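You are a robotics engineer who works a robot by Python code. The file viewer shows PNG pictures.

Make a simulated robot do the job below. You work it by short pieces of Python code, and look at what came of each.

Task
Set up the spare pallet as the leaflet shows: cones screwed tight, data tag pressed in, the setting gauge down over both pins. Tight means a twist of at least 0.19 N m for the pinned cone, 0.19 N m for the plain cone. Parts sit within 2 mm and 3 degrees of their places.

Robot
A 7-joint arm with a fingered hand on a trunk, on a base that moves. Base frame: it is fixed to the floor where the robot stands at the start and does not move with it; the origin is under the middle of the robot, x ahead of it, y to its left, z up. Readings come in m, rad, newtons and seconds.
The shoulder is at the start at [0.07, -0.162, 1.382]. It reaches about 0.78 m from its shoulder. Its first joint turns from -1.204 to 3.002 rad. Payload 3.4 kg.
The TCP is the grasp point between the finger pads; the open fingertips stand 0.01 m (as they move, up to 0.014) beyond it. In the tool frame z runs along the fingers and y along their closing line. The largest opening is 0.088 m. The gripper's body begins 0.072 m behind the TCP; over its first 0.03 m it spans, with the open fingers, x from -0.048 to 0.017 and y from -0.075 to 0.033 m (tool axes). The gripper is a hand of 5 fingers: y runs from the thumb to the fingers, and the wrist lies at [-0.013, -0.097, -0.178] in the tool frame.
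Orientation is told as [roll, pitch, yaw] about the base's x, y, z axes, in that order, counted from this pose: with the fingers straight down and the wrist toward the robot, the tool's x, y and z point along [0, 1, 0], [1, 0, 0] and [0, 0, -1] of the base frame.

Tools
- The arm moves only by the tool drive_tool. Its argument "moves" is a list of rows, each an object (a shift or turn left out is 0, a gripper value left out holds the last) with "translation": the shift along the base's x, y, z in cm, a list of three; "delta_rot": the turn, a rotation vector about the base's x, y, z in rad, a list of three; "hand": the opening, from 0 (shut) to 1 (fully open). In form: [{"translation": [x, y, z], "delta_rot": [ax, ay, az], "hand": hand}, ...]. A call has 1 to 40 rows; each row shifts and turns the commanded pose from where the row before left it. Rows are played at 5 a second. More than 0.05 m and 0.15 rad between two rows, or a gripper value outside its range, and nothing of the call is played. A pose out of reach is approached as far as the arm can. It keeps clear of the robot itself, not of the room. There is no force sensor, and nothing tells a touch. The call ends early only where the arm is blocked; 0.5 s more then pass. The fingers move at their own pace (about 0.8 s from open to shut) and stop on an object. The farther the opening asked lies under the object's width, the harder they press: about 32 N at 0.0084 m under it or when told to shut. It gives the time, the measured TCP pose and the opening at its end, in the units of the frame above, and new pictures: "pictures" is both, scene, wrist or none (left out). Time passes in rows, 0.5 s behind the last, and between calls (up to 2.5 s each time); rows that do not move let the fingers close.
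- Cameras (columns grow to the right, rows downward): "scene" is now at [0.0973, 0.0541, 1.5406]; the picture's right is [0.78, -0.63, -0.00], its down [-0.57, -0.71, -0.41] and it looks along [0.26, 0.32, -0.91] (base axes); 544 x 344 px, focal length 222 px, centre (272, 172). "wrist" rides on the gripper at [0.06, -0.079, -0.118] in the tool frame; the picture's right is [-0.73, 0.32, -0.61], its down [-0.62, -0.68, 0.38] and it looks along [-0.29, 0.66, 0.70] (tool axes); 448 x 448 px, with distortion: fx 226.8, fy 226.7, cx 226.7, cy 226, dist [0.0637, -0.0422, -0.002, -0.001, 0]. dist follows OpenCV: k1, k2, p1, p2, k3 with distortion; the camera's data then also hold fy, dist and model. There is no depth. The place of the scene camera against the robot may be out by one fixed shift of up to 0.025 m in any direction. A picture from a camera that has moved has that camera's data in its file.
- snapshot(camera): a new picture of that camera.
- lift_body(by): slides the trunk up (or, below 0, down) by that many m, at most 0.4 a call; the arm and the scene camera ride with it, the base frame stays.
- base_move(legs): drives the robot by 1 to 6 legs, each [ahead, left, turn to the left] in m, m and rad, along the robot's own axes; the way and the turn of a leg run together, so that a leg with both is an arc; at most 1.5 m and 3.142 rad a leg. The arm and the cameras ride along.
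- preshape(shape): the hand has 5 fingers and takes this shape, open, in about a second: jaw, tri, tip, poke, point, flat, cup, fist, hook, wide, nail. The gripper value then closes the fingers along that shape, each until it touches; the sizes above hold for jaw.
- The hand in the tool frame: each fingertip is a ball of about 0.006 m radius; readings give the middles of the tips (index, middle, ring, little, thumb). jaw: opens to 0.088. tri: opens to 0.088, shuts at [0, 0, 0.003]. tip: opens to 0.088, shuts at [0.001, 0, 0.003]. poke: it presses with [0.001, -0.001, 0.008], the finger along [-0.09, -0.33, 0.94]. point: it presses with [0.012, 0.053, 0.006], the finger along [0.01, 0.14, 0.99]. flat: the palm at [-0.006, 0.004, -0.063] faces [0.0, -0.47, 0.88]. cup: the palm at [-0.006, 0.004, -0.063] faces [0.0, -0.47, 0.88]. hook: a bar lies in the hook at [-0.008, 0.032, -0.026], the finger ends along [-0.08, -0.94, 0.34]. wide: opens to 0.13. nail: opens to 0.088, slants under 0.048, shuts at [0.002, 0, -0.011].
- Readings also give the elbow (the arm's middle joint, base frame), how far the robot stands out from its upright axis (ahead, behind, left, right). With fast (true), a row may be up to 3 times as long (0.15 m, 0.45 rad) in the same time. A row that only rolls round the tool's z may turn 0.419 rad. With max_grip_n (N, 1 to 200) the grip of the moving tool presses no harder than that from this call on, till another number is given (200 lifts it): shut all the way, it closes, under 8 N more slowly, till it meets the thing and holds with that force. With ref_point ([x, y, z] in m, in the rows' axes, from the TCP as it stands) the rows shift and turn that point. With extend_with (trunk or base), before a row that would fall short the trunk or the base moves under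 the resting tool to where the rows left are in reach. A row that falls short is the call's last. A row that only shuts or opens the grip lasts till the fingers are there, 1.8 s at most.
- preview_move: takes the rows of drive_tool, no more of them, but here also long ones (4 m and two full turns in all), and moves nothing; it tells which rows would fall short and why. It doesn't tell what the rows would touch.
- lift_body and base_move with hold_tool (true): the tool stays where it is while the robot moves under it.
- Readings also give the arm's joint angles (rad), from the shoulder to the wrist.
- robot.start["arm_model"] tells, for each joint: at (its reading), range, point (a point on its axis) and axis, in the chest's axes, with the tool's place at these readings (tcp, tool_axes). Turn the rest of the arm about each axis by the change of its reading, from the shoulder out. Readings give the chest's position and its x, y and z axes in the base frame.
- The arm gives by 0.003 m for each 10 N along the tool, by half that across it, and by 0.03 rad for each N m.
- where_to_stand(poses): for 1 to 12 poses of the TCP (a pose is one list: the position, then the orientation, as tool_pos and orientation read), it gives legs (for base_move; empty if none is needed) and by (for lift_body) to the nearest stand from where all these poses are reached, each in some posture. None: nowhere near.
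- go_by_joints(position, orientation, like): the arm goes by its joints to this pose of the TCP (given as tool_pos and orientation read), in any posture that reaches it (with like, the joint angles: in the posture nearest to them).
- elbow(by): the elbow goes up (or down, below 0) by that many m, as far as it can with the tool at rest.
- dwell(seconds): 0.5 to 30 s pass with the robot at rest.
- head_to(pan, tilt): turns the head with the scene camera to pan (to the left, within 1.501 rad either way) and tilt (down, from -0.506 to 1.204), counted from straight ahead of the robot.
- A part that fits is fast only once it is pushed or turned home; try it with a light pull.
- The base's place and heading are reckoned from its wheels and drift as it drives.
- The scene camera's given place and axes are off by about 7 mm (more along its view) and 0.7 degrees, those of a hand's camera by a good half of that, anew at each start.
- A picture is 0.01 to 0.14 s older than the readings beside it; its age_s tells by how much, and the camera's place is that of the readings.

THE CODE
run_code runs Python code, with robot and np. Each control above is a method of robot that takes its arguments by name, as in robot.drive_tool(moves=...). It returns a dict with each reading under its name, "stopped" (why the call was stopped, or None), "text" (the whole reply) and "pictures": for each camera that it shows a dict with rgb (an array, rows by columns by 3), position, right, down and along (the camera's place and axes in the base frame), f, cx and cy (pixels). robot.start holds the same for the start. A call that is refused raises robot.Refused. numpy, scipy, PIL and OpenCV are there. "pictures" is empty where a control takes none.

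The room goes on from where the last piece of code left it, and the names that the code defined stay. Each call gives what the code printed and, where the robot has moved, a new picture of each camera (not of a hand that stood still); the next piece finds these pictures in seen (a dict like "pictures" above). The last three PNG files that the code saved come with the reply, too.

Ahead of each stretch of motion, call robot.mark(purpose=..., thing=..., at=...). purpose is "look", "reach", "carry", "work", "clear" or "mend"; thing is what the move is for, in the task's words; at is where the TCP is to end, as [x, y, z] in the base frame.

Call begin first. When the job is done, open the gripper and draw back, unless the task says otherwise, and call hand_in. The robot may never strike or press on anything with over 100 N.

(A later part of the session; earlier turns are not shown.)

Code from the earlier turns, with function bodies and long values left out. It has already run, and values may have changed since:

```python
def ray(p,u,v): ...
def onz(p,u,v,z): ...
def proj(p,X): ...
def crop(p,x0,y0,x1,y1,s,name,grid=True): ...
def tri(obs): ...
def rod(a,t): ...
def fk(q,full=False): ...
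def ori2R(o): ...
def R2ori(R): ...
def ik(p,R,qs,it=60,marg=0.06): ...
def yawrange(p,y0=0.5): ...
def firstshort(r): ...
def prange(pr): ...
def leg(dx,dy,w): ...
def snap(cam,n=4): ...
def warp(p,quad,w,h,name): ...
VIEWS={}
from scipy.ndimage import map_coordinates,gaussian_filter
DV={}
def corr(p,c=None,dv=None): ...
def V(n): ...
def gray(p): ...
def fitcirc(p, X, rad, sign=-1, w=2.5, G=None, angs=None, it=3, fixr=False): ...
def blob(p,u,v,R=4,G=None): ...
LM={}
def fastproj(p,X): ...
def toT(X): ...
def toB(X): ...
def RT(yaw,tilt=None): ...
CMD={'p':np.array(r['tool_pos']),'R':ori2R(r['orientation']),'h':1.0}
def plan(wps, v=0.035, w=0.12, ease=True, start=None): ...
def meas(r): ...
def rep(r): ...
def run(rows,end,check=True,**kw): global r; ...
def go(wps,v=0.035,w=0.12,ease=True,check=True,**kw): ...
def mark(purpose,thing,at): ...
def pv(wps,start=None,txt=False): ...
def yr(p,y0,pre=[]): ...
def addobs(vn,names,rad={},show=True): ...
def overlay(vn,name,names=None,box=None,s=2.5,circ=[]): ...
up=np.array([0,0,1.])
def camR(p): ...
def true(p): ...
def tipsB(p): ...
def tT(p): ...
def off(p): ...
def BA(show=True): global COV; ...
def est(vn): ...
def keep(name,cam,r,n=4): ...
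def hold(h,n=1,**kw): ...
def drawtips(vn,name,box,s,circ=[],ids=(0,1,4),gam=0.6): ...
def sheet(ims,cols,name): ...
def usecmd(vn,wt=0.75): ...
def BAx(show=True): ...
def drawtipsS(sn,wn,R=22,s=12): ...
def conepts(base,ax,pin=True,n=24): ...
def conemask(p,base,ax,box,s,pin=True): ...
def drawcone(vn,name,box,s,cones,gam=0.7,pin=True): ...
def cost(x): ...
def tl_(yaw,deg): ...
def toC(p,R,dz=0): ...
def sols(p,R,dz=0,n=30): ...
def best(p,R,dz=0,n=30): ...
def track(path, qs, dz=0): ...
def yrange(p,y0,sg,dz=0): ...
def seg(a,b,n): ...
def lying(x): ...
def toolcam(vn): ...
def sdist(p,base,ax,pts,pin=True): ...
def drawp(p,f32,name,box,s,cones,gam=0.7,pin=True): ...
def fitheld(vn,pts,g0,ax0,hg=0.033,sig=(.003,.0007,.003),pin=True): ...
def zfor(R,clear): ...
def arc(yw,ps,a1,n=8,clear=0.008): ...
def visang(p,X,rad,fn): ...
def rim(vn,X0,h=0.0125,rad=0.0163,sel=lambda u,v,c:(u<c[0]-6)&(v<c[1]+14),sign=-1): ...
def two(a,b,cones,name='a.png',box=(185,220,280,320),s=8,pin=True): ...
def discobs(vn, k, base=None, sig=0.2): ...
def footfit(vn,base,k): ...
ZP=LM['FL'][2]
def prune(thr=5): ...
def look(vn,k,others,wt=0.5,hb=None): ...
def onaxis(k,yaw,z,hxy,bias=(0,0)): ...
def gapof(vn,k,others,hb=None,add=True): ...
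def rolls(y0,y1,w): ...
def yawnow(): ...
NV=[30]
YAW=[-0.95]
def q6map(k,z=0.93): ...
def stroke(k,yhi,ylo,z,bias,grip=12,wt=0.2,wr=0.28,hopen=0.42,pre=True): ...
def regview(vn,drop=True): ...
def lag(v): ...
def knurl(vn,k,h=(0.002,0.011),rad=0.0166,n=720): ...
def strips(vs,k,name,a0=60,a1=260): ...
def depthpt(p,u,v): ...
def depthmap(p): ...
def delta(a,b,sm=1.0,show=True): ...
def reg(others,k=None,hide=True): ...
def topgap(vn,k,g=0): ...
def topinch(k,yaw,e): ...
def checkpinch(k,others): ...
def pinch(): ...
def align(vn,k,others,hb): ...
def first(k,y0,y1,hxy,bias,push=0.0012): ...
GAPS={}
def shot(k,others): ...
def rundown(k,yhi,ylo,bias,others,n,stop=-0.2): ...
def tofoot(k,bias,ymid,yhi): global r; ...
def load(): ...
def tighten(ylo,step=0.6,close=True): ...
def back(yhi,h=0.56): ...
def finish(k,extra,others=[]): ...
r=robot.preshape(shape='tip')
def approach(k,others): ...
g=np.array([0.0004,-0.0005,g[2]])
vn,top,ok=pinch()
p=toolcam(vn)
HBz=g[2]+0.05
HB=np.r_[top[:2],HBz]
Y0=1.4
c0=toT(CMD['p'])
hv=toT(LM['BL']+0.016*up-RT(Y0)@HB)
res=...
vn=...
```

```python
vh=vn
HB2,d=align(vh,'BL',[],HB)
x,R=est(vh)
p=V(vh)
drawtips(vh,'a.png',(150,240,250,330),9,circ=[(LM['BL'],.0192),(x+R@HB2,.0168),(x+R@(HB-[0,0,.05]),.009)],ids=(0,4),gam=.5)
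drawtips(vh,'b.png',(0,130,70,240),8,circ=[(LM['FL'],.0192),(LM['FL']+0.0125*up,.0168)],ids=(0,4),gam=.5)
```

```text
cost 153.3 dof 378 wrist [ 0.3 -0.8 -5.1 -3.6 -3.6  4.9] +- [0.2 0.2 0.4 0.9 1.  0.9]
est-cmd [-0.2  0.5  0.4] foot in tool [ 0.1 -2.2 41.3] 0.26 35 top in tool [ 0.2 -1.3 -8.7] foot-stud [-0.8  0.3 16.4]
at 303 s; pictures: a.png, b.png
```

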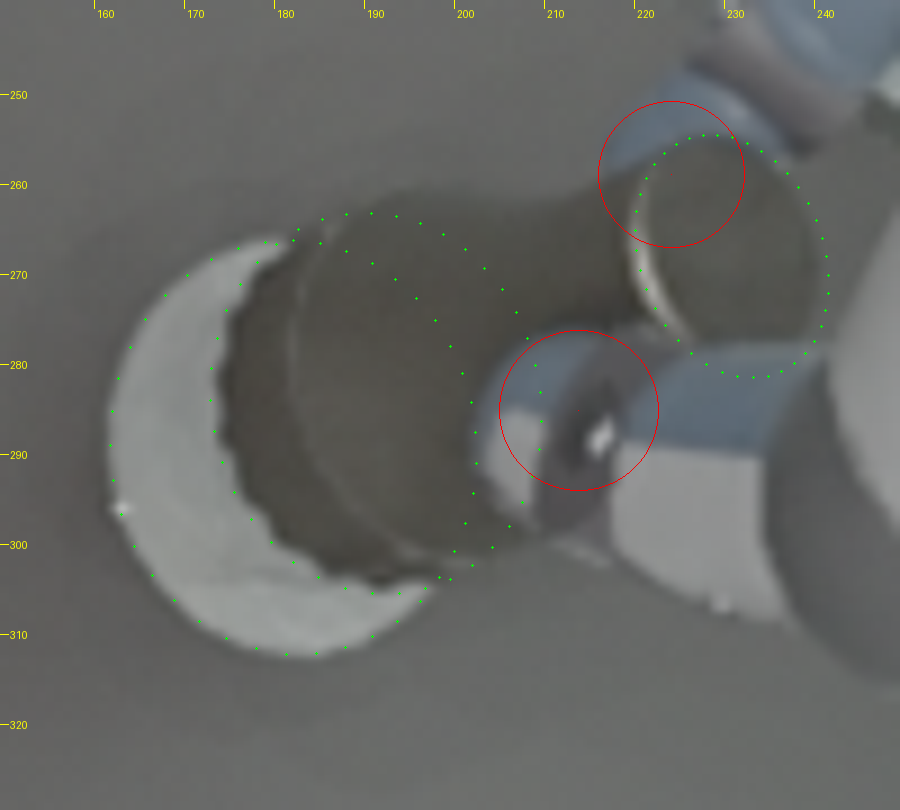

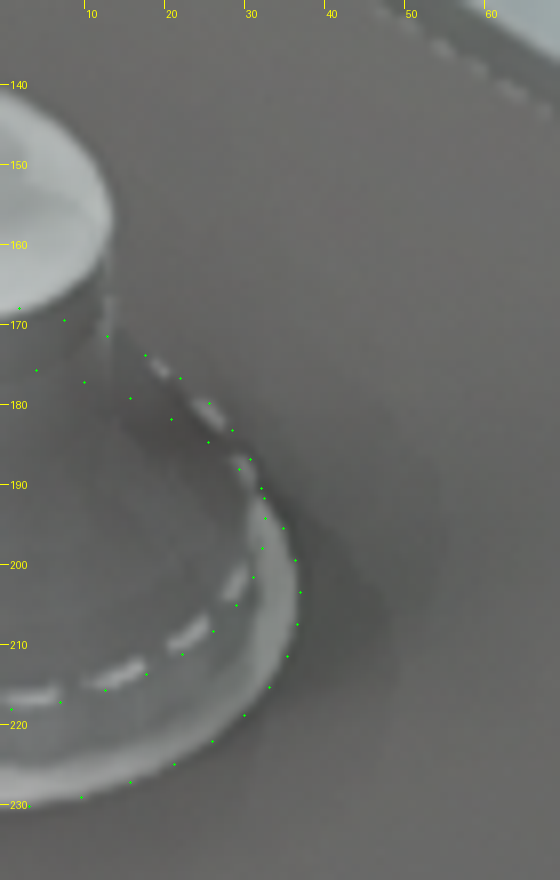

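```python
HB=HB2;c0=toT(CMD['p']);tg=c0-[d[0],d[1],0]
go([(tg-[0,0,d[2]-0.0135],Y0,None),(tg-[0,0,d[2]-0.0035],Y0,None)],v=0.003)
GAPS.pop('BL',None)
v=shot('BL',[])
x,R=est(v)
drawtips(v,'a.png',(150,240,250,330),9,circ=[(LM['BL'],.0192),(LM['BL']+0.004*up,.0168),(LM['BL']+0.054*up,.009)],ids=(0,4),gam=.5)
```

```text
t 305.1 p [0.7067 0.6907 0.9337] o [-4.000e-03 -1.000e-03  1.401e+00] err mm [-0.2  0.   1.8] mrad [ 0. -4.  1.] gap 0.0096 stop None
   W73 top gap 3.6 miss 0.45 stud in tool [ 0.1 -2.  45.4] lag [ 1.3 -2.3  1.4] tips [0.0004, 0.0095, 0.0042] [0.0011, -0.0138, 0.0017] elbow z 1.1597
at 305 s; pictures: scene, wrist, a.png
```

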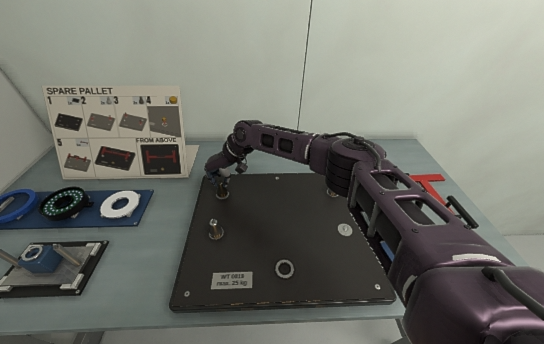

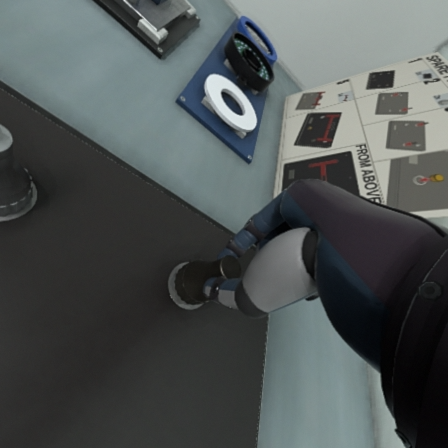

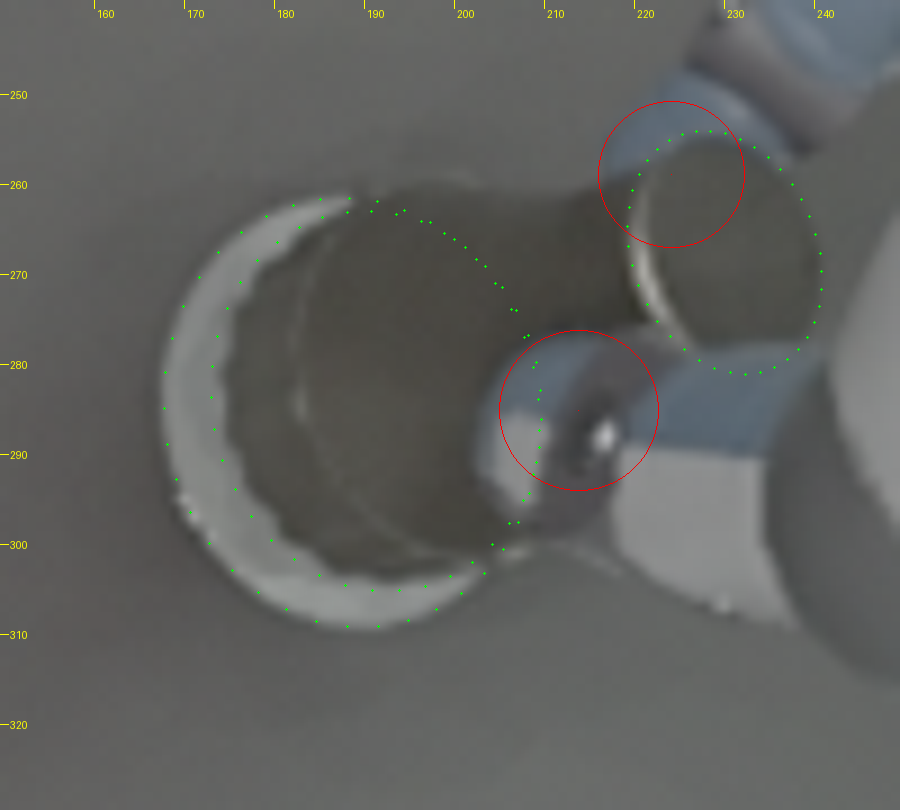

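```python
q6map('BL',0.93);q6map('BL',0.898)
e=toT(est(v)[0]-CMD['p']);BBL=e[:2].copy();print(BBL)
mark('work','plain black cone',np.r_[toT(LM['BL'])[:2],0.93])
res=first('BL',1.4,-0.6,HB,BBL)
if res:
    v=shot('BL',[]);print(r['joint angles'])
    drawtips(v,'a.png',(150,240,250,330),9,circ=[(LM['BL'],.0192),(LM['BL']+0.0035*up,.0168),(LM['BL']+0.0535*up,.009)],ids=(0,4),gam=.5)
```

```text
BL
   yaw   -1.8  -1.5  -1.2  -0.9  -0.6  -0.3   0.0   0.3   0.6   0.9   1.2   1.5   1.8   2.1   2.4   2.7   3.0
1.10      far   far   far     -  1.62  1.49  1.33  1.16  1.02  0.96  1.02  1.22   far   far   far   far   far
1.14      far   far   far  1.63  1.55  1.41  1.24  1.06  0.90  0.81  0.86  1.04   far   far   far   far   far
1.18      far   far   far  1.51  1.44  1.30  1.14  0.95  0.76  0.66  0.70  0.90   far   far   far   far   far
1.22      far   far   far  1.33  1.29  1.17  1.01  0.81  0.62  0.49  0.55  0.79   far   far   far   far   far
1.26      far   far   far     -  1.06  0.98  0.84  0.65  0.44  0.31  0.46     -   far   far   far   far   far
1.30      far   far   far     -     -     -  0.56  0.39  0.17  0.24     -     -   far   far   far   far   far
BL
   yaw   -1.8  -1.5  -1.2  -0.9  -0.6  -0.3   0.0   0.3   0.6   0.9   1.2   1.5   1.8   2.1   2.4   2.7   3.0
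1.10      far   far   far     -  1.52  1.39  1.23  1.05  0.90  0.84  0.91  1.12   far   far   far   far   far
1.14      far   far   far  1.49  1.43  1.30  1.14  0.95  0.78  0.68  0.74  0.95   far   far   far   far   far
1.18      far   far   far  1.34  1.30  1.19  1.02  0.83  0.64  0.52  0.59  0.83   far   far   far   far   far
1.22      far   far   far     -  1.12  1.03  0.88  0.68  0.48  0.35  0.47  0.80   far   far   far   far   far
1.26      far   far   far     -     -  0.75  0.66  0.48  0.26  0.18     -     -   far   far   far   far   far
1.30      far   far   far     -     -     -     -     -     -     -     -     -   far   far   far   far   far
[-9.43401268e-05  2.50632295e-04]
d0 [-0.09613085 -0.28907533  0.        ]
t 308.6 p [0.7076 0.6861 0.9325] o [ 0.004 -0.002 -0.595] err mm [-0.7 -1.4  2.3] mrad [ 2. -4.  5.] gap 0.0103 stop None
   W74 top gap 3.44 miss 0.3 stud in tool [ 0.4 -2.5 43.5] lag [ 0.3 -4.9  3.4] tips [0.0004, 0.0095, 0.0042] [0.0007, -0.0151, 0.0018] elbow z 1.2055
[1.513, 0.14, -1.991, 1.014, 1.121, -1.401, 2.005]
at 309 s; pictures: scene, wrist, a.png
```

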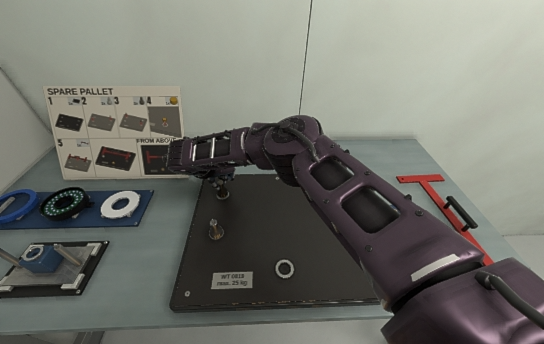

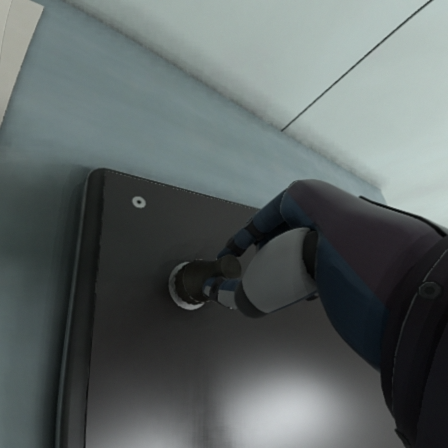

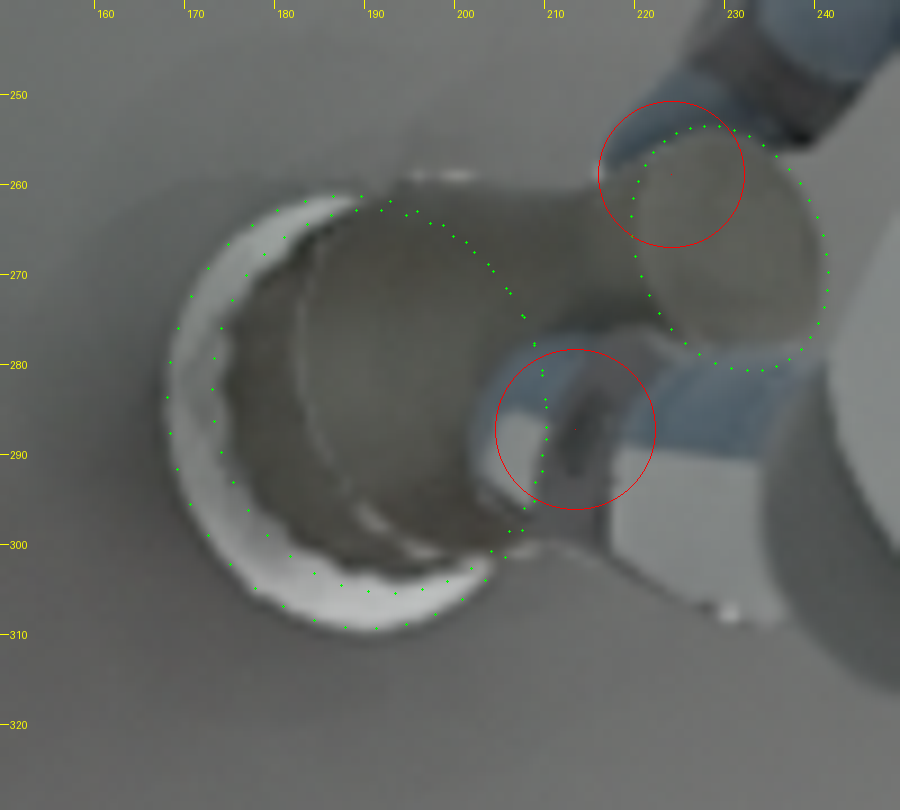

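```python
print(GAPS)
e2=toT(est(v)[0]-CMD['p']);print(e2*1e3)
BBL=np.array([-0.0001,0.0])
hold(0.45)
tofoot('BL',BBL,-0.1,1.35)
v=reg([], 'BL');print(r['elbow'])
drawtips(v,'a.png',(165,215,275,325),8,circ=[(LM['BL'],.0192),(LM['BL']+0.004*up,.0168),(LM['BL']+0.0165*up,.0168)],ids=(0,1,4),gam=.5)
```

```text
{'BR': [np.float64(3.28), np.float64(2.7), np.float64(2.46), np.float64(2.34), np.float64(1.44), np.float64(0.74), np.float64(0.5), 0.3, np.float64(0.32)], 'BL': [np.float64(3.6), np.float64(3.44)]}
[-0.17584781 -0.20974188  0.74053206]
t 310.1 p [0.7091 0.6856 0.9311] o [ 0.002 -0.002 -0.593] err mm [ 0.9 -1.9  0.9] mrad [ 1. -3.  7.] gap 0.0392 stop None
t 311.4 p [0.7079 0.6869 0.9645] o [-0.005 -0.005 -0.098] err mm [ 1.4 -2.1  2.5] mrad [-5. -4.  2.] gap 0.0639 stop None
t 315.6 p [0.7061 0.6878 0.9   ] o [ 0.006 -0.008  1.351] err mm [-0.4 -1.2  2.2] mrad [9. 4. 1.] gap 0.0485 stop None
W75 est-cmd [-0.2  0.1  0.7] lag [7.6 3.2 1.4] ('stud in tool', array([-0.2, -0.2, 11.1]))
  tips [[0.0071, 0.0301, 0.0036], [-0.0081, 0.03, 0.0044], [-0.0215, -0.0064, -0.047], [0.0, -0.0306, 0.0031]] q [1.365, 0.463, -1.73, 0.976, 1.977, -0.703, -0.691]
[0.3361, 0.5743, 1.1578]
at 316 s; pictures: scene, wrist, a.png
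```

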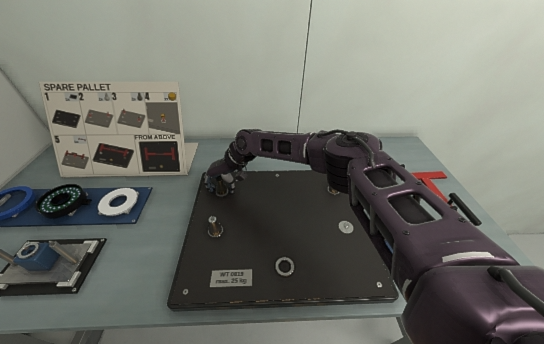

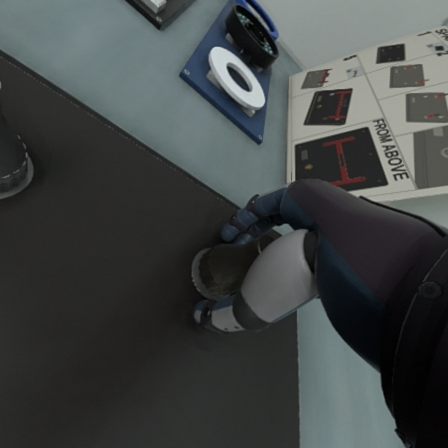

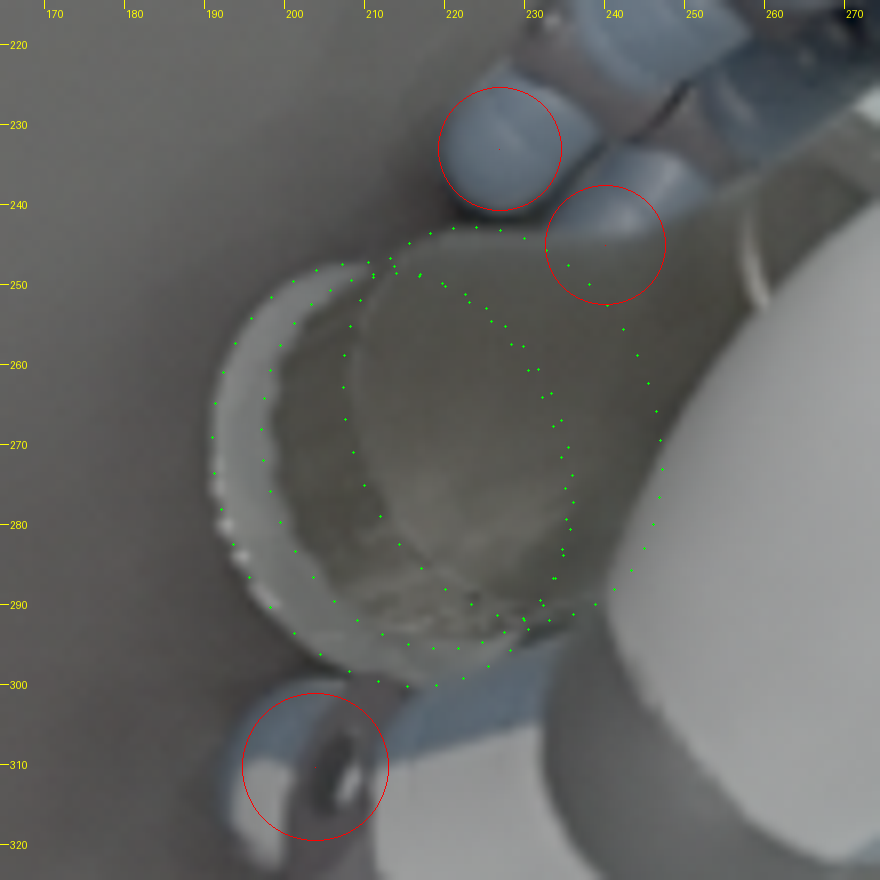

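```python
def footgap(vn,k,g0=0.003):
    p=V(vn);best=[]
    G=gray(p);A=np.linspace(0,2*np.pi,144,endpoint=False)
    c=proj(p,LM[k])[0];dz=proj(p,LM[k]-0.01*up)[0]-c;dz/=np.linalg.norm(dz)
    ring=lambda z,rad,A:proj(p,LM[k]+z*up+rad*np.stack([np.cos(A),np.sin(A),0*A],1))
    u=ring(0,0.0168,A)-c;A=A[(u@dz)/np.linalg.norm(u,axis=1)>0.75]
    zs=np.arange(-0.002,0.0075,0.00005);sc=[]
    for z in zs:
        a=ring(z,0.0165+0.0004,A);b=ring(z,0.0165-0.0004,A)
        sc.append((map_coordinates(G,a.T[::-1],order=3)-map_coordinates(G,b.T[::-1],order=3)).mean())
    return round(zs[np.argmax(sc)]*1e3,2)
def fshot(k,others=[]):
    vn='W%d'%NV[0];NV[0]+=1
    keep(vn,'wrist',r);usecmd(vn,0.5);DV[vn]=np.zeros(6);VIEWS[vn]['sig']=1
    discobs(vn,k,LM[k]+0.002*up,sig=0.2);addobs(vn,others,show=False);regview(vn);x,R=est(vn)
    print('  ',vn,'foot gap',footgap(vn,k),'stud in tool',(R.T@(LM[k]-x)*1e3).round(1),'lag',lag(vn),'elbow',r['elbow'][2]);return vn
print(footgap(v,'BL'))
TOT=[2.0]
mark('work','plain black cone',toT(CMD['p']))
t=tighten(-0.6,step=5);TOT[0]+=1.95
if t is False:
    v1=fshot('BL',['sBL'])
    if back(1.35):
        t=tighten(-0.6,step=5);TOT[0]+=1.95;v=fshot('BL',['sBL'])
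print(t,r['joint angles'])
drawtips(v,'a.png',(165,215,275,325),8,circ=[(LM['BL'],.0192)],ids=(0,1,4),gam=.5)
```

```text
4.75
t 320.3 p [0.7086 0.6902 0.8979] o [ 0.001  0.    -0.601] err mm [2.  1.1 0.1] mrad [ 1. -1. -1.] gap 0.0182 stop None
   load [-0.7  2.3  2.1] [[0.0062, 0.0152, 0.0034], [-0.0086, 0.0162, 0.0031], [0.0021, -0.0195, 0.002]]
   W76 foot gap 4.2 stud in tool [-2.  -0.9 10.2] lag [-0.5  0.4  0.9] elbow 1.1824
t 323.4 p [0.7071 0.6886 0.8992] o [ 0.004 -0.002  1.353] err mm [ 0.5 -0.5  1.4] mrad [3. 3. 3.] gap 0.0489 stop None
t 328.1 p [0.7075 0.6867 0.8988] o [-0.005 -0.003 -0.597] err mm [ 1.  -2.4  1. ] mrad [-6.  0.  3.] gap 0.0189 stop None
   load [ 3.3  2.6 -1.9] [[0.0067, 0.0156, 0.0028], [-0.004, 0.017, 0.003], [-0.0019, -0.0199, 0.002]]
   W77 foot gap 3.8 stud in tool [ 1.3 -1.1 10.6] lag [-5.7  1.8  4.2] elbow 1.1806
False [1.452, 0.108, -2.004, 0.942, 1.098, -1.365, 2.002]
at 328 s; pictures: scene, wrist, a.png
```

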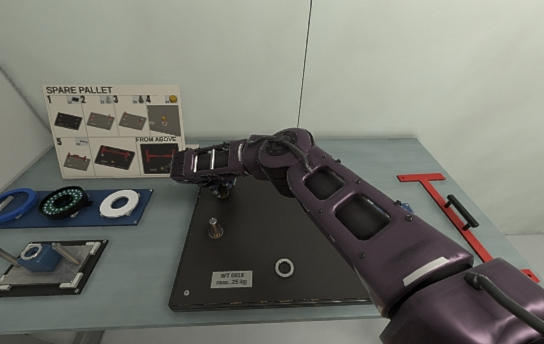

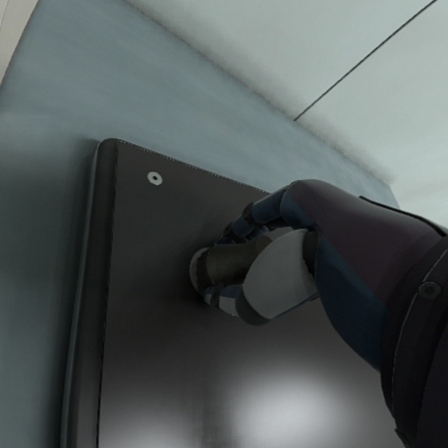

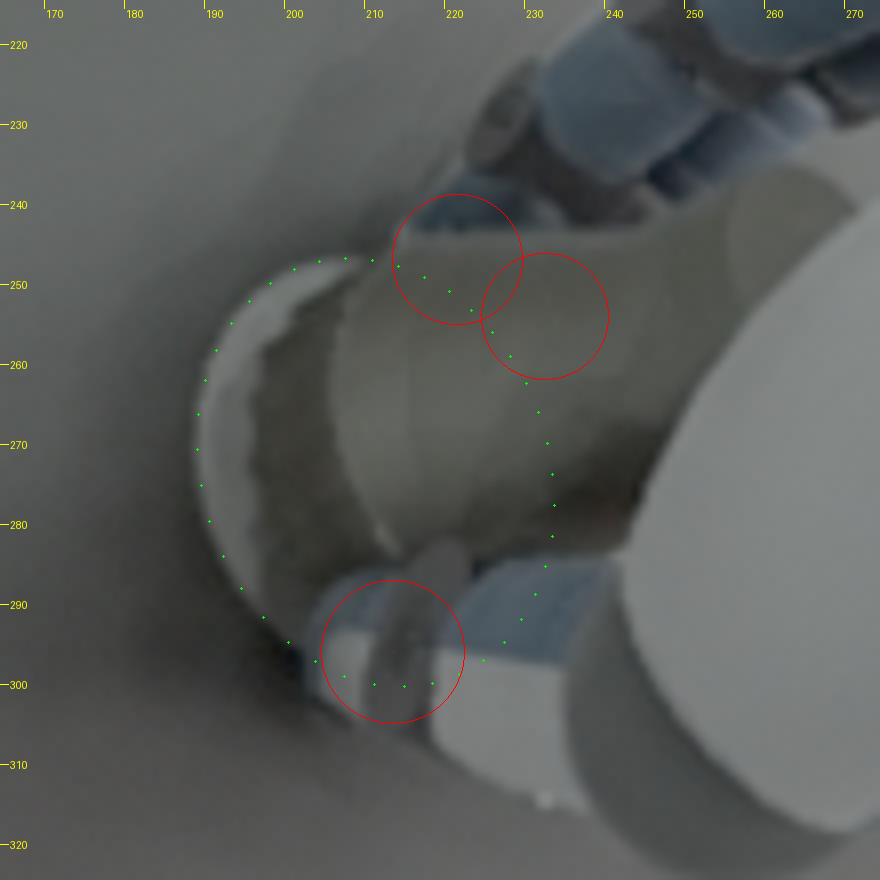

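```python
def runfoot(k,yhi,ylo,bias,others,n,stop=0.9):
    for i in range(n):
        if not stroke(k,yhi,ylo,ZP+0.0108,bias,grip=200,wt=0.2,hopen=0.56):return None
        TOT[0]+=yhi-ylo;v=fshot(k,others);L=load();print('      load',np.round(L,1),'total',round(TOT[0],1),[r['fingertips'][i] for i in(0,1,4)])
        if L[0]>13 or L[2]<-7 or L[1]>5 or footgap(v,k)<stop:break
    return v
v=runfoot('BL',1.35,-0.6,BBL,['sBL'],8)
drawtips(v,'a.png',(165,215,275,325),8,circ=[(LM['BL'],.0192)],ids=(0,1,4),gam=.5)
```

```text
t 335.1 p [0.7084 0.6908 0.8997] o [-0.002 -0.002 -0.598] err mm [1.9 1.8 1.9] mrad [-3. -1.  2.] gap 0.0159 stop None
   W78 foot gap 3.5 stud in tool [-2.7 -0.4 10.5] lag [-2.1 -1.2  3.5] elbow 1.1855
      load [ 2.3  2.6 -3.3] total 7.9 [[0.0096, 0.0135, 0.0034], [-0.0086, 0.0185, 0.004], [-0.0033, -0.0186, 0.0011]]
t 342.3 p [0.7058 0.6859 0.8989] o [ 0.    -0.001 -0.602] err mm [-0.7 -3.2  1.1] mrad [-1. -1. -2.] gap 0.0161 stop None
   W79 foot gap 3.45 stud in tool [ 2.1 -0.5 10.7] lag [-0.9 -0.8 -2.3] elbow 1.1863
      load [-1.7  3.2 -2.1] total 9.8 [[0.0089, 0.0172, 0.0031], [-0.0101, 0.0139, 0.0029], [-0.0021, -0.0176, 0.0018]]
t 349.1 p [0.7056 0.6885 0.9   ] o [ 0.    -0.003 -0.594] err mm [-0.9 -0.6  2.2] mrad [-2. -2.  6.] gap 0.0161 stop None
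   W80 foot gap 3.05 stud in tool [ 0.4  0.5 10.6] lag [-3.2 -0.8  6.6] elbow 1.1846
      load [6.3 1.1 2. ] total 11.8 [[0.0083, 0.0171, 0.0042], [-0.0113, 0.0135, 0.0029], [0.002, -0.0177, 0.0023]]
t 356.1 p [0.7051 0.6854 0.8989] o [-0.002 -0.004 -0.595] err mm [-1.4 -3.7  1.1] mrad [-4. -2.  5.] gap 0.0174 stop None
   W81 foot gap 2.05 stud in tool [ 1.5 -0.7 10.6] lag [-5.1 -0.6  6.3] elbow 1.1821
      load [5.3 4.  3.3] total 13.7 [[0.0063, 0.0163, 0.0043], [-0.0112, 0.0125, 0.0022], [0.0033, -0.0203, 0.0018]]
t 363.0 p [0.7068 0.6889 0.8994] o [-0.006 -0.002 -0.601] err mm [ 0.2 -0.2  1.6] mrad [-6.  2. -1.] gap 0.0204 stop None
   W82 foot gap 1.95 stud in tool [-1.4 -0.4 10.6] lag [-5.1  2.  -1.1] elbow 1.1835
      load [-0.7  0.3  0.5] total 15.6 [[0.0064, 0.0159, 0.0029], [-0.009, 0.0177, 0.0024], [0.0005, -0.0196, 0.0023]]
t 370.1 p [0.7073 0.6871 0.8984] o [ 0.001 -0.001 -0.597] err mm [ 0.8 -2.   0.6] mrad [ 0. -1.  3.] gap 0.018 stop None
   W83 foot gap 1.6 stud in tool [ 0.6 -0.3 10.5] lag [-1.2 -1.   2.9] elbow 1.1844
      load [ 3.3  2.2 -1.4] total 17.6 [[0.0063, 0.0181, 0.0037], [-0.011, 0.0142, 0.0035], [-0.0014, -0.018, 0.0018]]
t 377.1 p [0.708  0.6888 0.8986] o [ 0.002  0.    -0.597] err mm [ 1.5 -0.3  0.8] mrad [ 2. -1.  3.] gap 0.0159 stop None
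   W84 foot gap 1.4 stud in tool [ 0.  -1.5 10.1] lag [0.9 1.8 3.5] elbow 1.1851
      load [3.3 1.5 2.5] total 19.5 [[0.0106, 0.0145, 0.0031], [-0.0079, 0.0163, 0.0038], [0.0025, -0.0188, 0.0026]]
t 384.1 p [0.7061 0.686  0.898 ] o [-0.002 -0.01  -0.595] err mm [-0.4 -3.   0.2] mrad [-7. -7.  5.] gap 0.0157 stop None
   W85 foot gap 0.3 stud in tool [ 2.4 -0.4 10.2] lag [-8.7 -6.   6.2] elbow 1.1833
      load [ 5.3  3.1 -7.1] total 21.5 [[0.0104, 0.0158, 0.0032], [-0.0108, 0.0122, 0.0026], [-0.0071, -0.0165, 0.0012]]
at 384 s; pictures: scene, wrist, a.png
```

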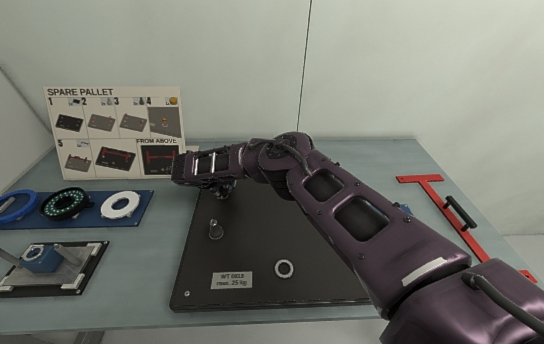

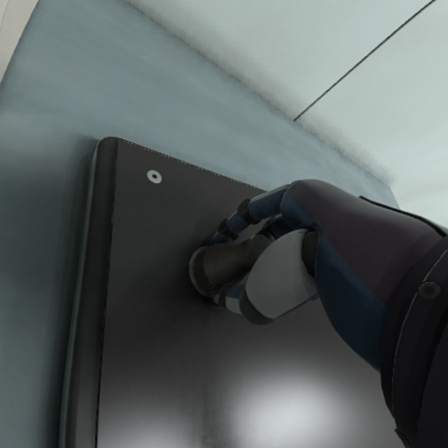

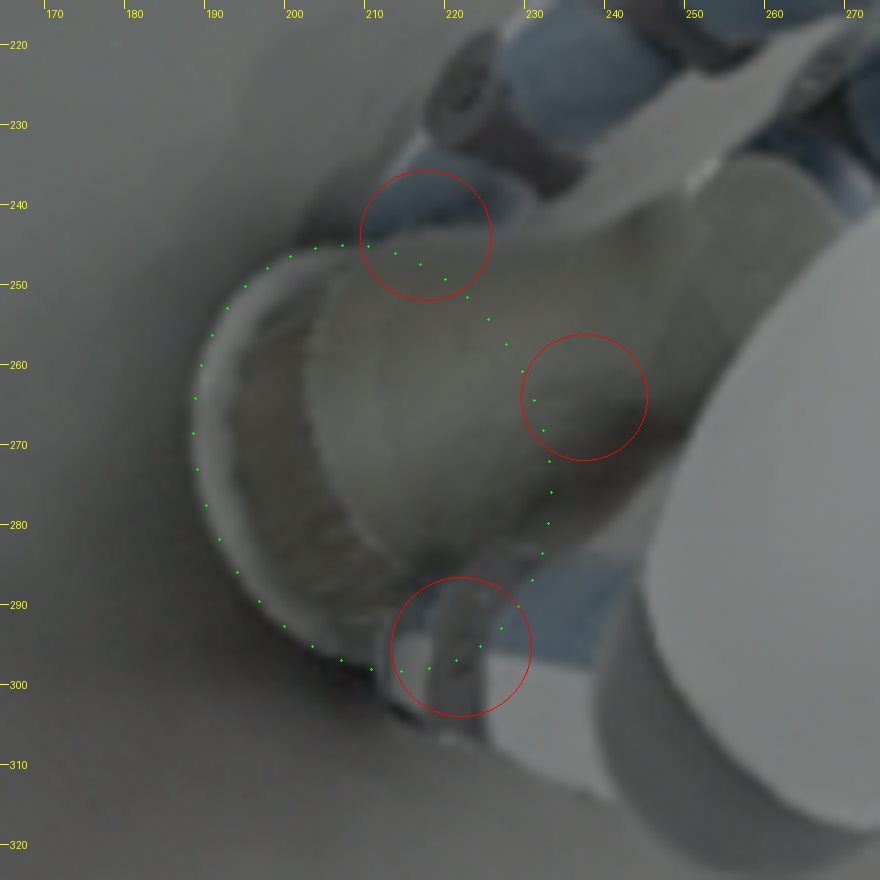

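```python
for i in range(2):
    if not back(1.35):break
    t=tighten(-0.6,step=0.98 if i==0 else 0.65);TOT[0]+=1.35-YAW[0];v=fshot('BL',['sBL'] if YAW[0]<0.3 else []);print(t,TOT)
    if t is not False:break
drawtips(v,'a.png',(165,215,275,325),8,circ=[(LM['BL'],.0192)],ids=(0,1,4),gam=.5)
```

```text
t 387.3 p [0.7071 0.6864 0.8984] o [1.000e-03 0.000e+00 1.357e+00] err mm [ 0.6 -2.7  0.6] mrad [0. 1. 7.] gap 0.0493 stop None
t 390.6 p [0.7063 0.6862 0.8983] o [ 0.    -0.005  0.371] err mm [-0.2 -2.9  0.5] mrad [ 2. -5.  1.] gap 0.0174 stop None
   load [ 1.3  2.9 -7.6] [[0.0103, 0.0161, 0.0024], [-0.0129, 0.013, 0.0023], [-0.0076, -0.0167, 0.0009]]
   W86 foot gap 0.95 stud in tool [ 0.5  0.4 10.2] lag [-0.  -4.1  1.3] elbow 1.1938
True [22.479999999999997]
at 391 s; pictures: scene, wrist, a.png
```

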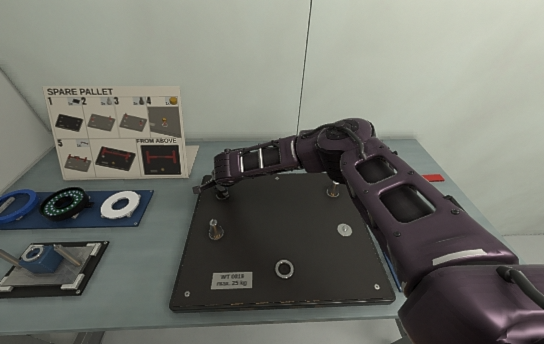

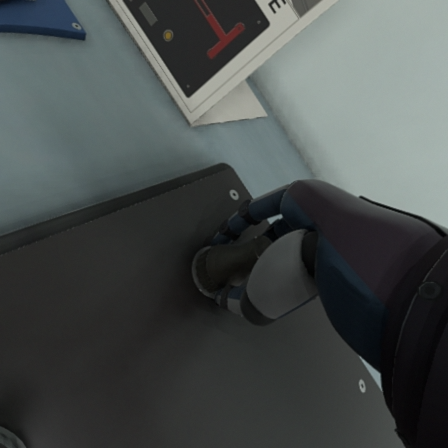

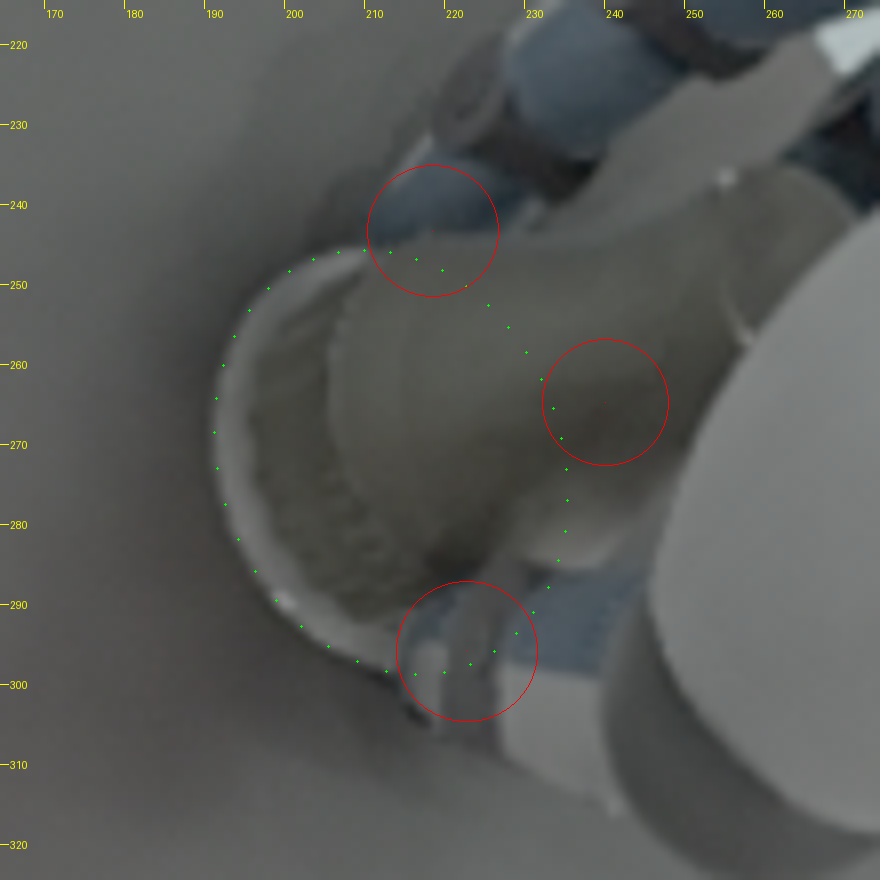

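```python
def tighten(ylo,step=0.6,close=True,lim=(12,-11,5.5)):
    y=YAW[0]
    while y>ylo+0.05:
        y1=max(ylo,y-step)
        if run(([{'hand':0.0}] if close else [])+rolls(y,y1,0.16),{'R':RT(y1),'h':0.0},max_grip_n=200) is None:return None
        TOT[0]+=y-y1;close=False;y=YAW[0]=y1;L=load();print('   load',np.round(L,1),round(TOT[0],1),[r['fingertips'][i] for i in(0,1,4)])
        if L[0]>lim[0] or L[2]<lim[1] or L[1]>lim[2]:return True
    return False
t=tighten(-0.6,step=1,close=False);v=fshot('BL',['sBL'])
if t is False and back(1.35):
    t=tighten(-0.6,step=0.65);v=fshot('BL',['sBL'] if YAW[0]<0.4 else [])
print(t)
drawtips(v,'a.png',(165,215,275,325),8,circ=[(LM['BL'],.0192)],ids=(0,1,4),gam=.5)
```

```text
t 392.7 p [0.7054 0.6815 0.8987] o [-0.006 -0.011 -0.598] err mm [-1.1 -7.6  0.9] mrad [-11.  -6.   2.] gap 0.016 stop None
   load [ 2.3  7.7 -6.4] 23.4 [[0.0072, 0.0157, 0.0027], [-0.0062, 0.0124, 0.0021], [-0.0064, -0.0142, 0.0007]]
   W87 foot gap 0.5 stud in tool [ 6.5 -2.6 10.2] lag [-13.   -6.7  -0.6] elbow 1.1781
True
at 393 s; pictures: scene, wrist, a.png
```

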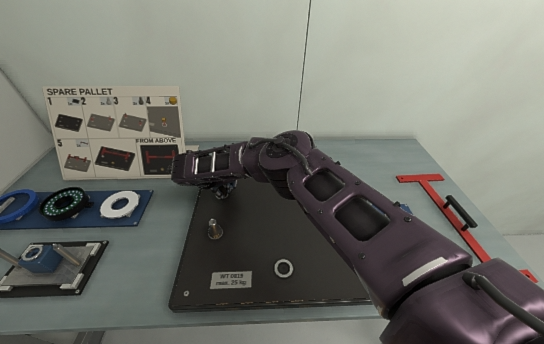

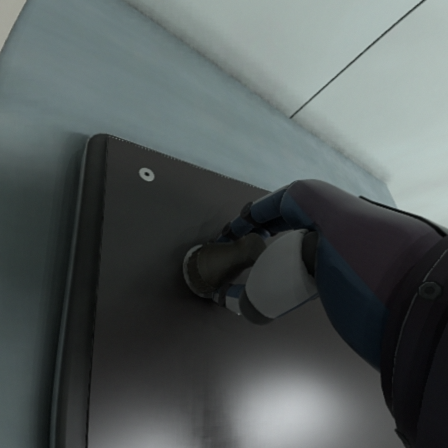

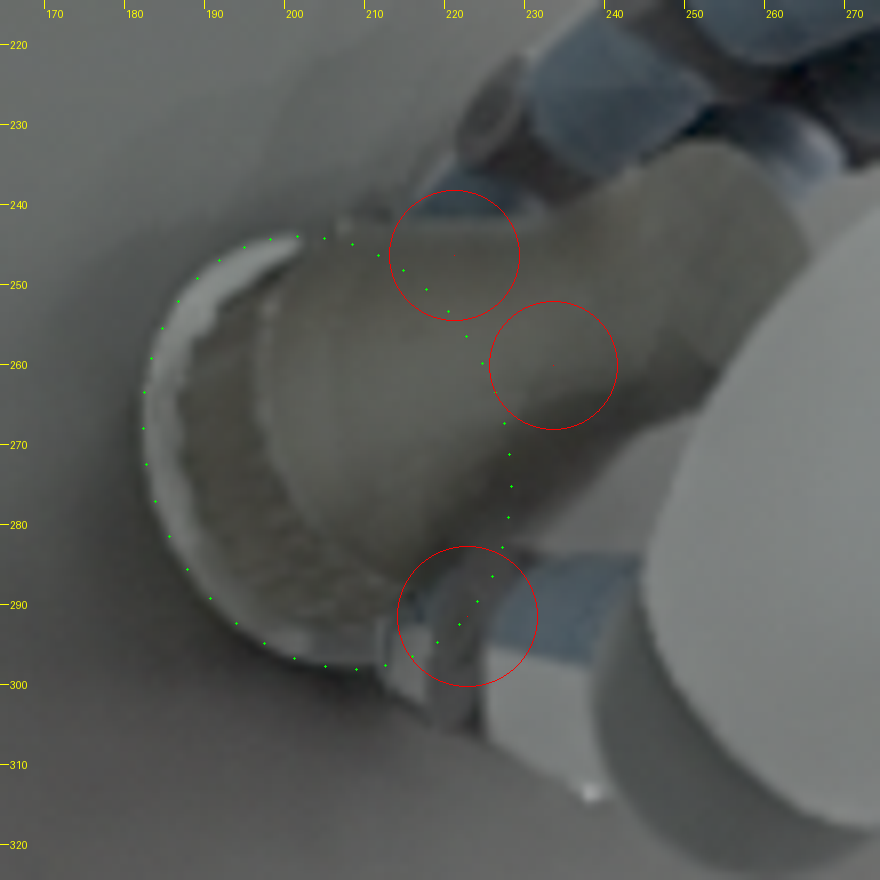

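```python
res=stroke('BL',1.35,-0.45,ZP+0.0108,BBL,grip=200,wt=0.2,hopen=0.56);TOT[0]+=1.8
v=fshot('BL',['sBL']);print(np.round(load(),1),TOT,[r['fingertips'][i] for i in(0,1,4)])
drawtips(v,'a.png',(165,215,275,325),8,circ=[(LM['BL'],.0192)],ids=(0,1,4),gam=.5)
```

```text
t 399.5 p [0.7083 0.6911 0.8988] o [ 0.005 -0.005 -0.442] err mm [1.8 2.  1. ] mrad [ 2. -7.  8.] gap 0.0192 stop None
   W88 foot gap 0.6 stud in tool [-3.3 -1.  10. ] lag [ 0.9 -8.1  8.7] elbow 1.1783
[ 8.3  2.7 -1.6] [25.249999999999996] [[0.0032, 0.0171, 0.0031], [-0.0091, 0.0164, 0.0029], [-0.0016, -0.019, 0.0023]]
at 400 s; pictures: scene, wrist, a.png
```

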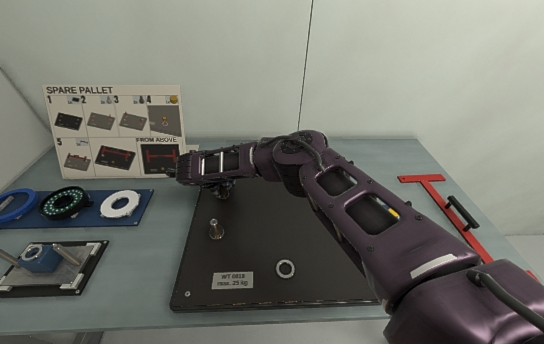

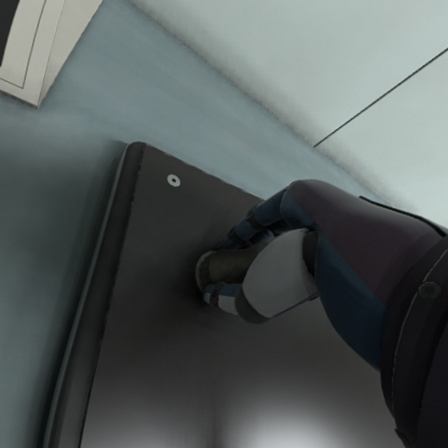

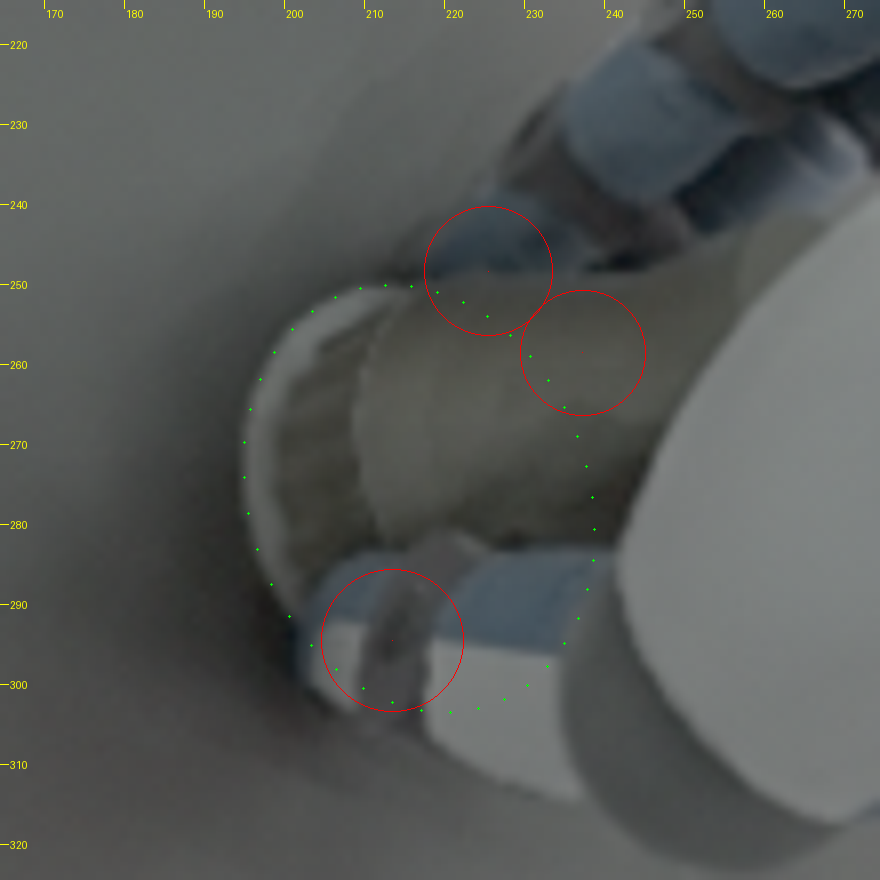

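```python
if back(1.35):
    t=tighten(-0.6,step=0.65);v=fshot('BL',['sBL'] if YAW[0]<0.4 else [])
print(t,YAW)
drawtips(v,'a.png',(165,215,275,325),8,circ=[(LM['BL'],.0192)],ids=(0,1,4),gam=.5)
```

```text
t 402.7 p [0.7062 0.6883 0.8993] o [ 3.000e-03 -1.000e-03  1.354e+00] err mm [-0.3 -0.8  1.5] mrad [2. 3. 4.] gap 0.05 stop None
t 405.5 p [0.7076 0.6851 0.8993] o [-0.006  0.     0.706] err mm [ 1.1 -3.9  1.5] mrad [-5. -4.  6.] gap 0.0166 stop None
   load [ 6.3  4.1 -2. ] 25.9 [[0.0104, 0.0182, 0.0034], [-0.0122, 0.0127, 0.0021], [-0.002, -0.0161, 0.0018]]
t 407.3 p [0.7065 0.6863 0.8976] o [-0.006 -0.006  0.066] err mm [-0.  -2.8 -0.2] mrad [-6. -6. 16.] gap 0.0156 stop None
   load [16.3  2.8 -7.2] 26.5 [[0.0109, 0.0171, 0.0032], [-0.0114, 0.0127, 0.0031], [-0.0072, -0.0164, 0.0005]]
   W89 foot gap -0.05 stud in tool [ 1.5  0.  10.2] lag [-6.5 -4.4 14.4] elbow 1.1966
True [0.050000000000000044]
at 407 s; pictures: scene, wrist, a.png
```

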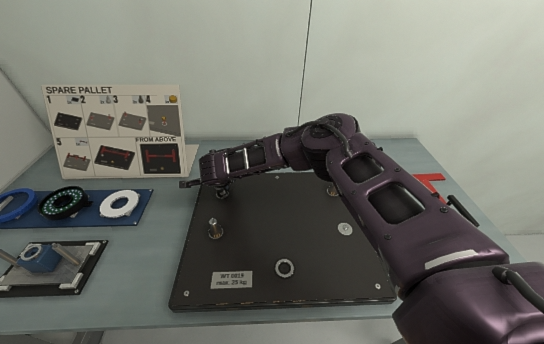

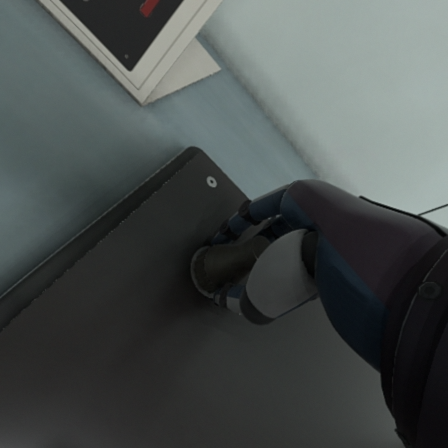

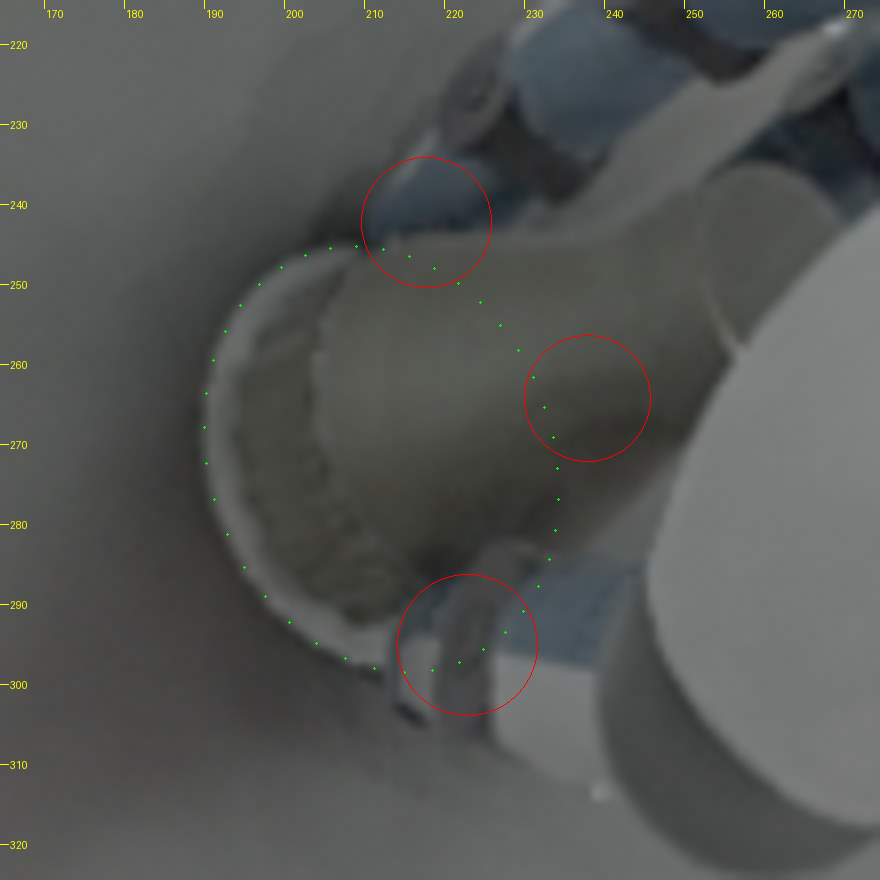

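```python
finish('BL',0.2,['sBL'])
```

```text
t 408.3 p [0.708  0.6835 0.8979] o [-0.008 -0.006 -0.14 ] err mm [ 1.5 -5.6  0.1] mrad [-9. -5. 10.] gap 0.0157 stop None
   load [10.3  5.8 -6.7] [[0.0074, 0.0164, 0.0035], [-0.0115, 0.0101, -0.0002], [-0.0067, -0.0155, 0.001]]
W90 est-cmd [ 0.8 -5.1 -0.2] lag [-9.8 -5.3  9.6] ('stud in tool', array([ 5. , -1.6, 10.1]))
  tips [[0.0074, 0.0164, 0.0035], [-0.0115, 0.0101, -0.0002], [-0.0205, -0.0044, -0.0551], [-0.0067, -0.0155, 0.001]] q [1.477, 0.281, -2.002, 1.218, 0.92, -1.15, 1.772]
t 409.8 p [0.7075 0.689  0.8992] o [-0.007 -0.003 -0.144] err mm [ 0.9 -0.   1.4] mrad [-7. -2.  6.] gap 0.055 stop None
W91 est-cmd [ 0.7 -0.1  0.5] lag [-5.5 -3.5  5.8] ('stud in tool', array([ 0. , -0.8, 10.9]))
  tips [[0.0064, 0.033, 0.0031], [-0.0081, 0.0338, 0.0022], [-0.0208, -0.0053, -0.0481], [0.0, -0.0345, 0.0029]] q [1.478, 0.276, -1.997, 1.211, 0.927, -1.154, 1.772]
W90 -> W91 shift in tool mm [-2.7  -5.37 -8.37] turn mrad (table axes) [21.91 20.67 16.21] sd [0.14 0.02 0.38 0.74 1.31 0.15] n 19841
side force N 40.1 twist Nm: raw -0.54 less side-force share -0.78
at 410 s; pictures: scene, wrist, a.png
```

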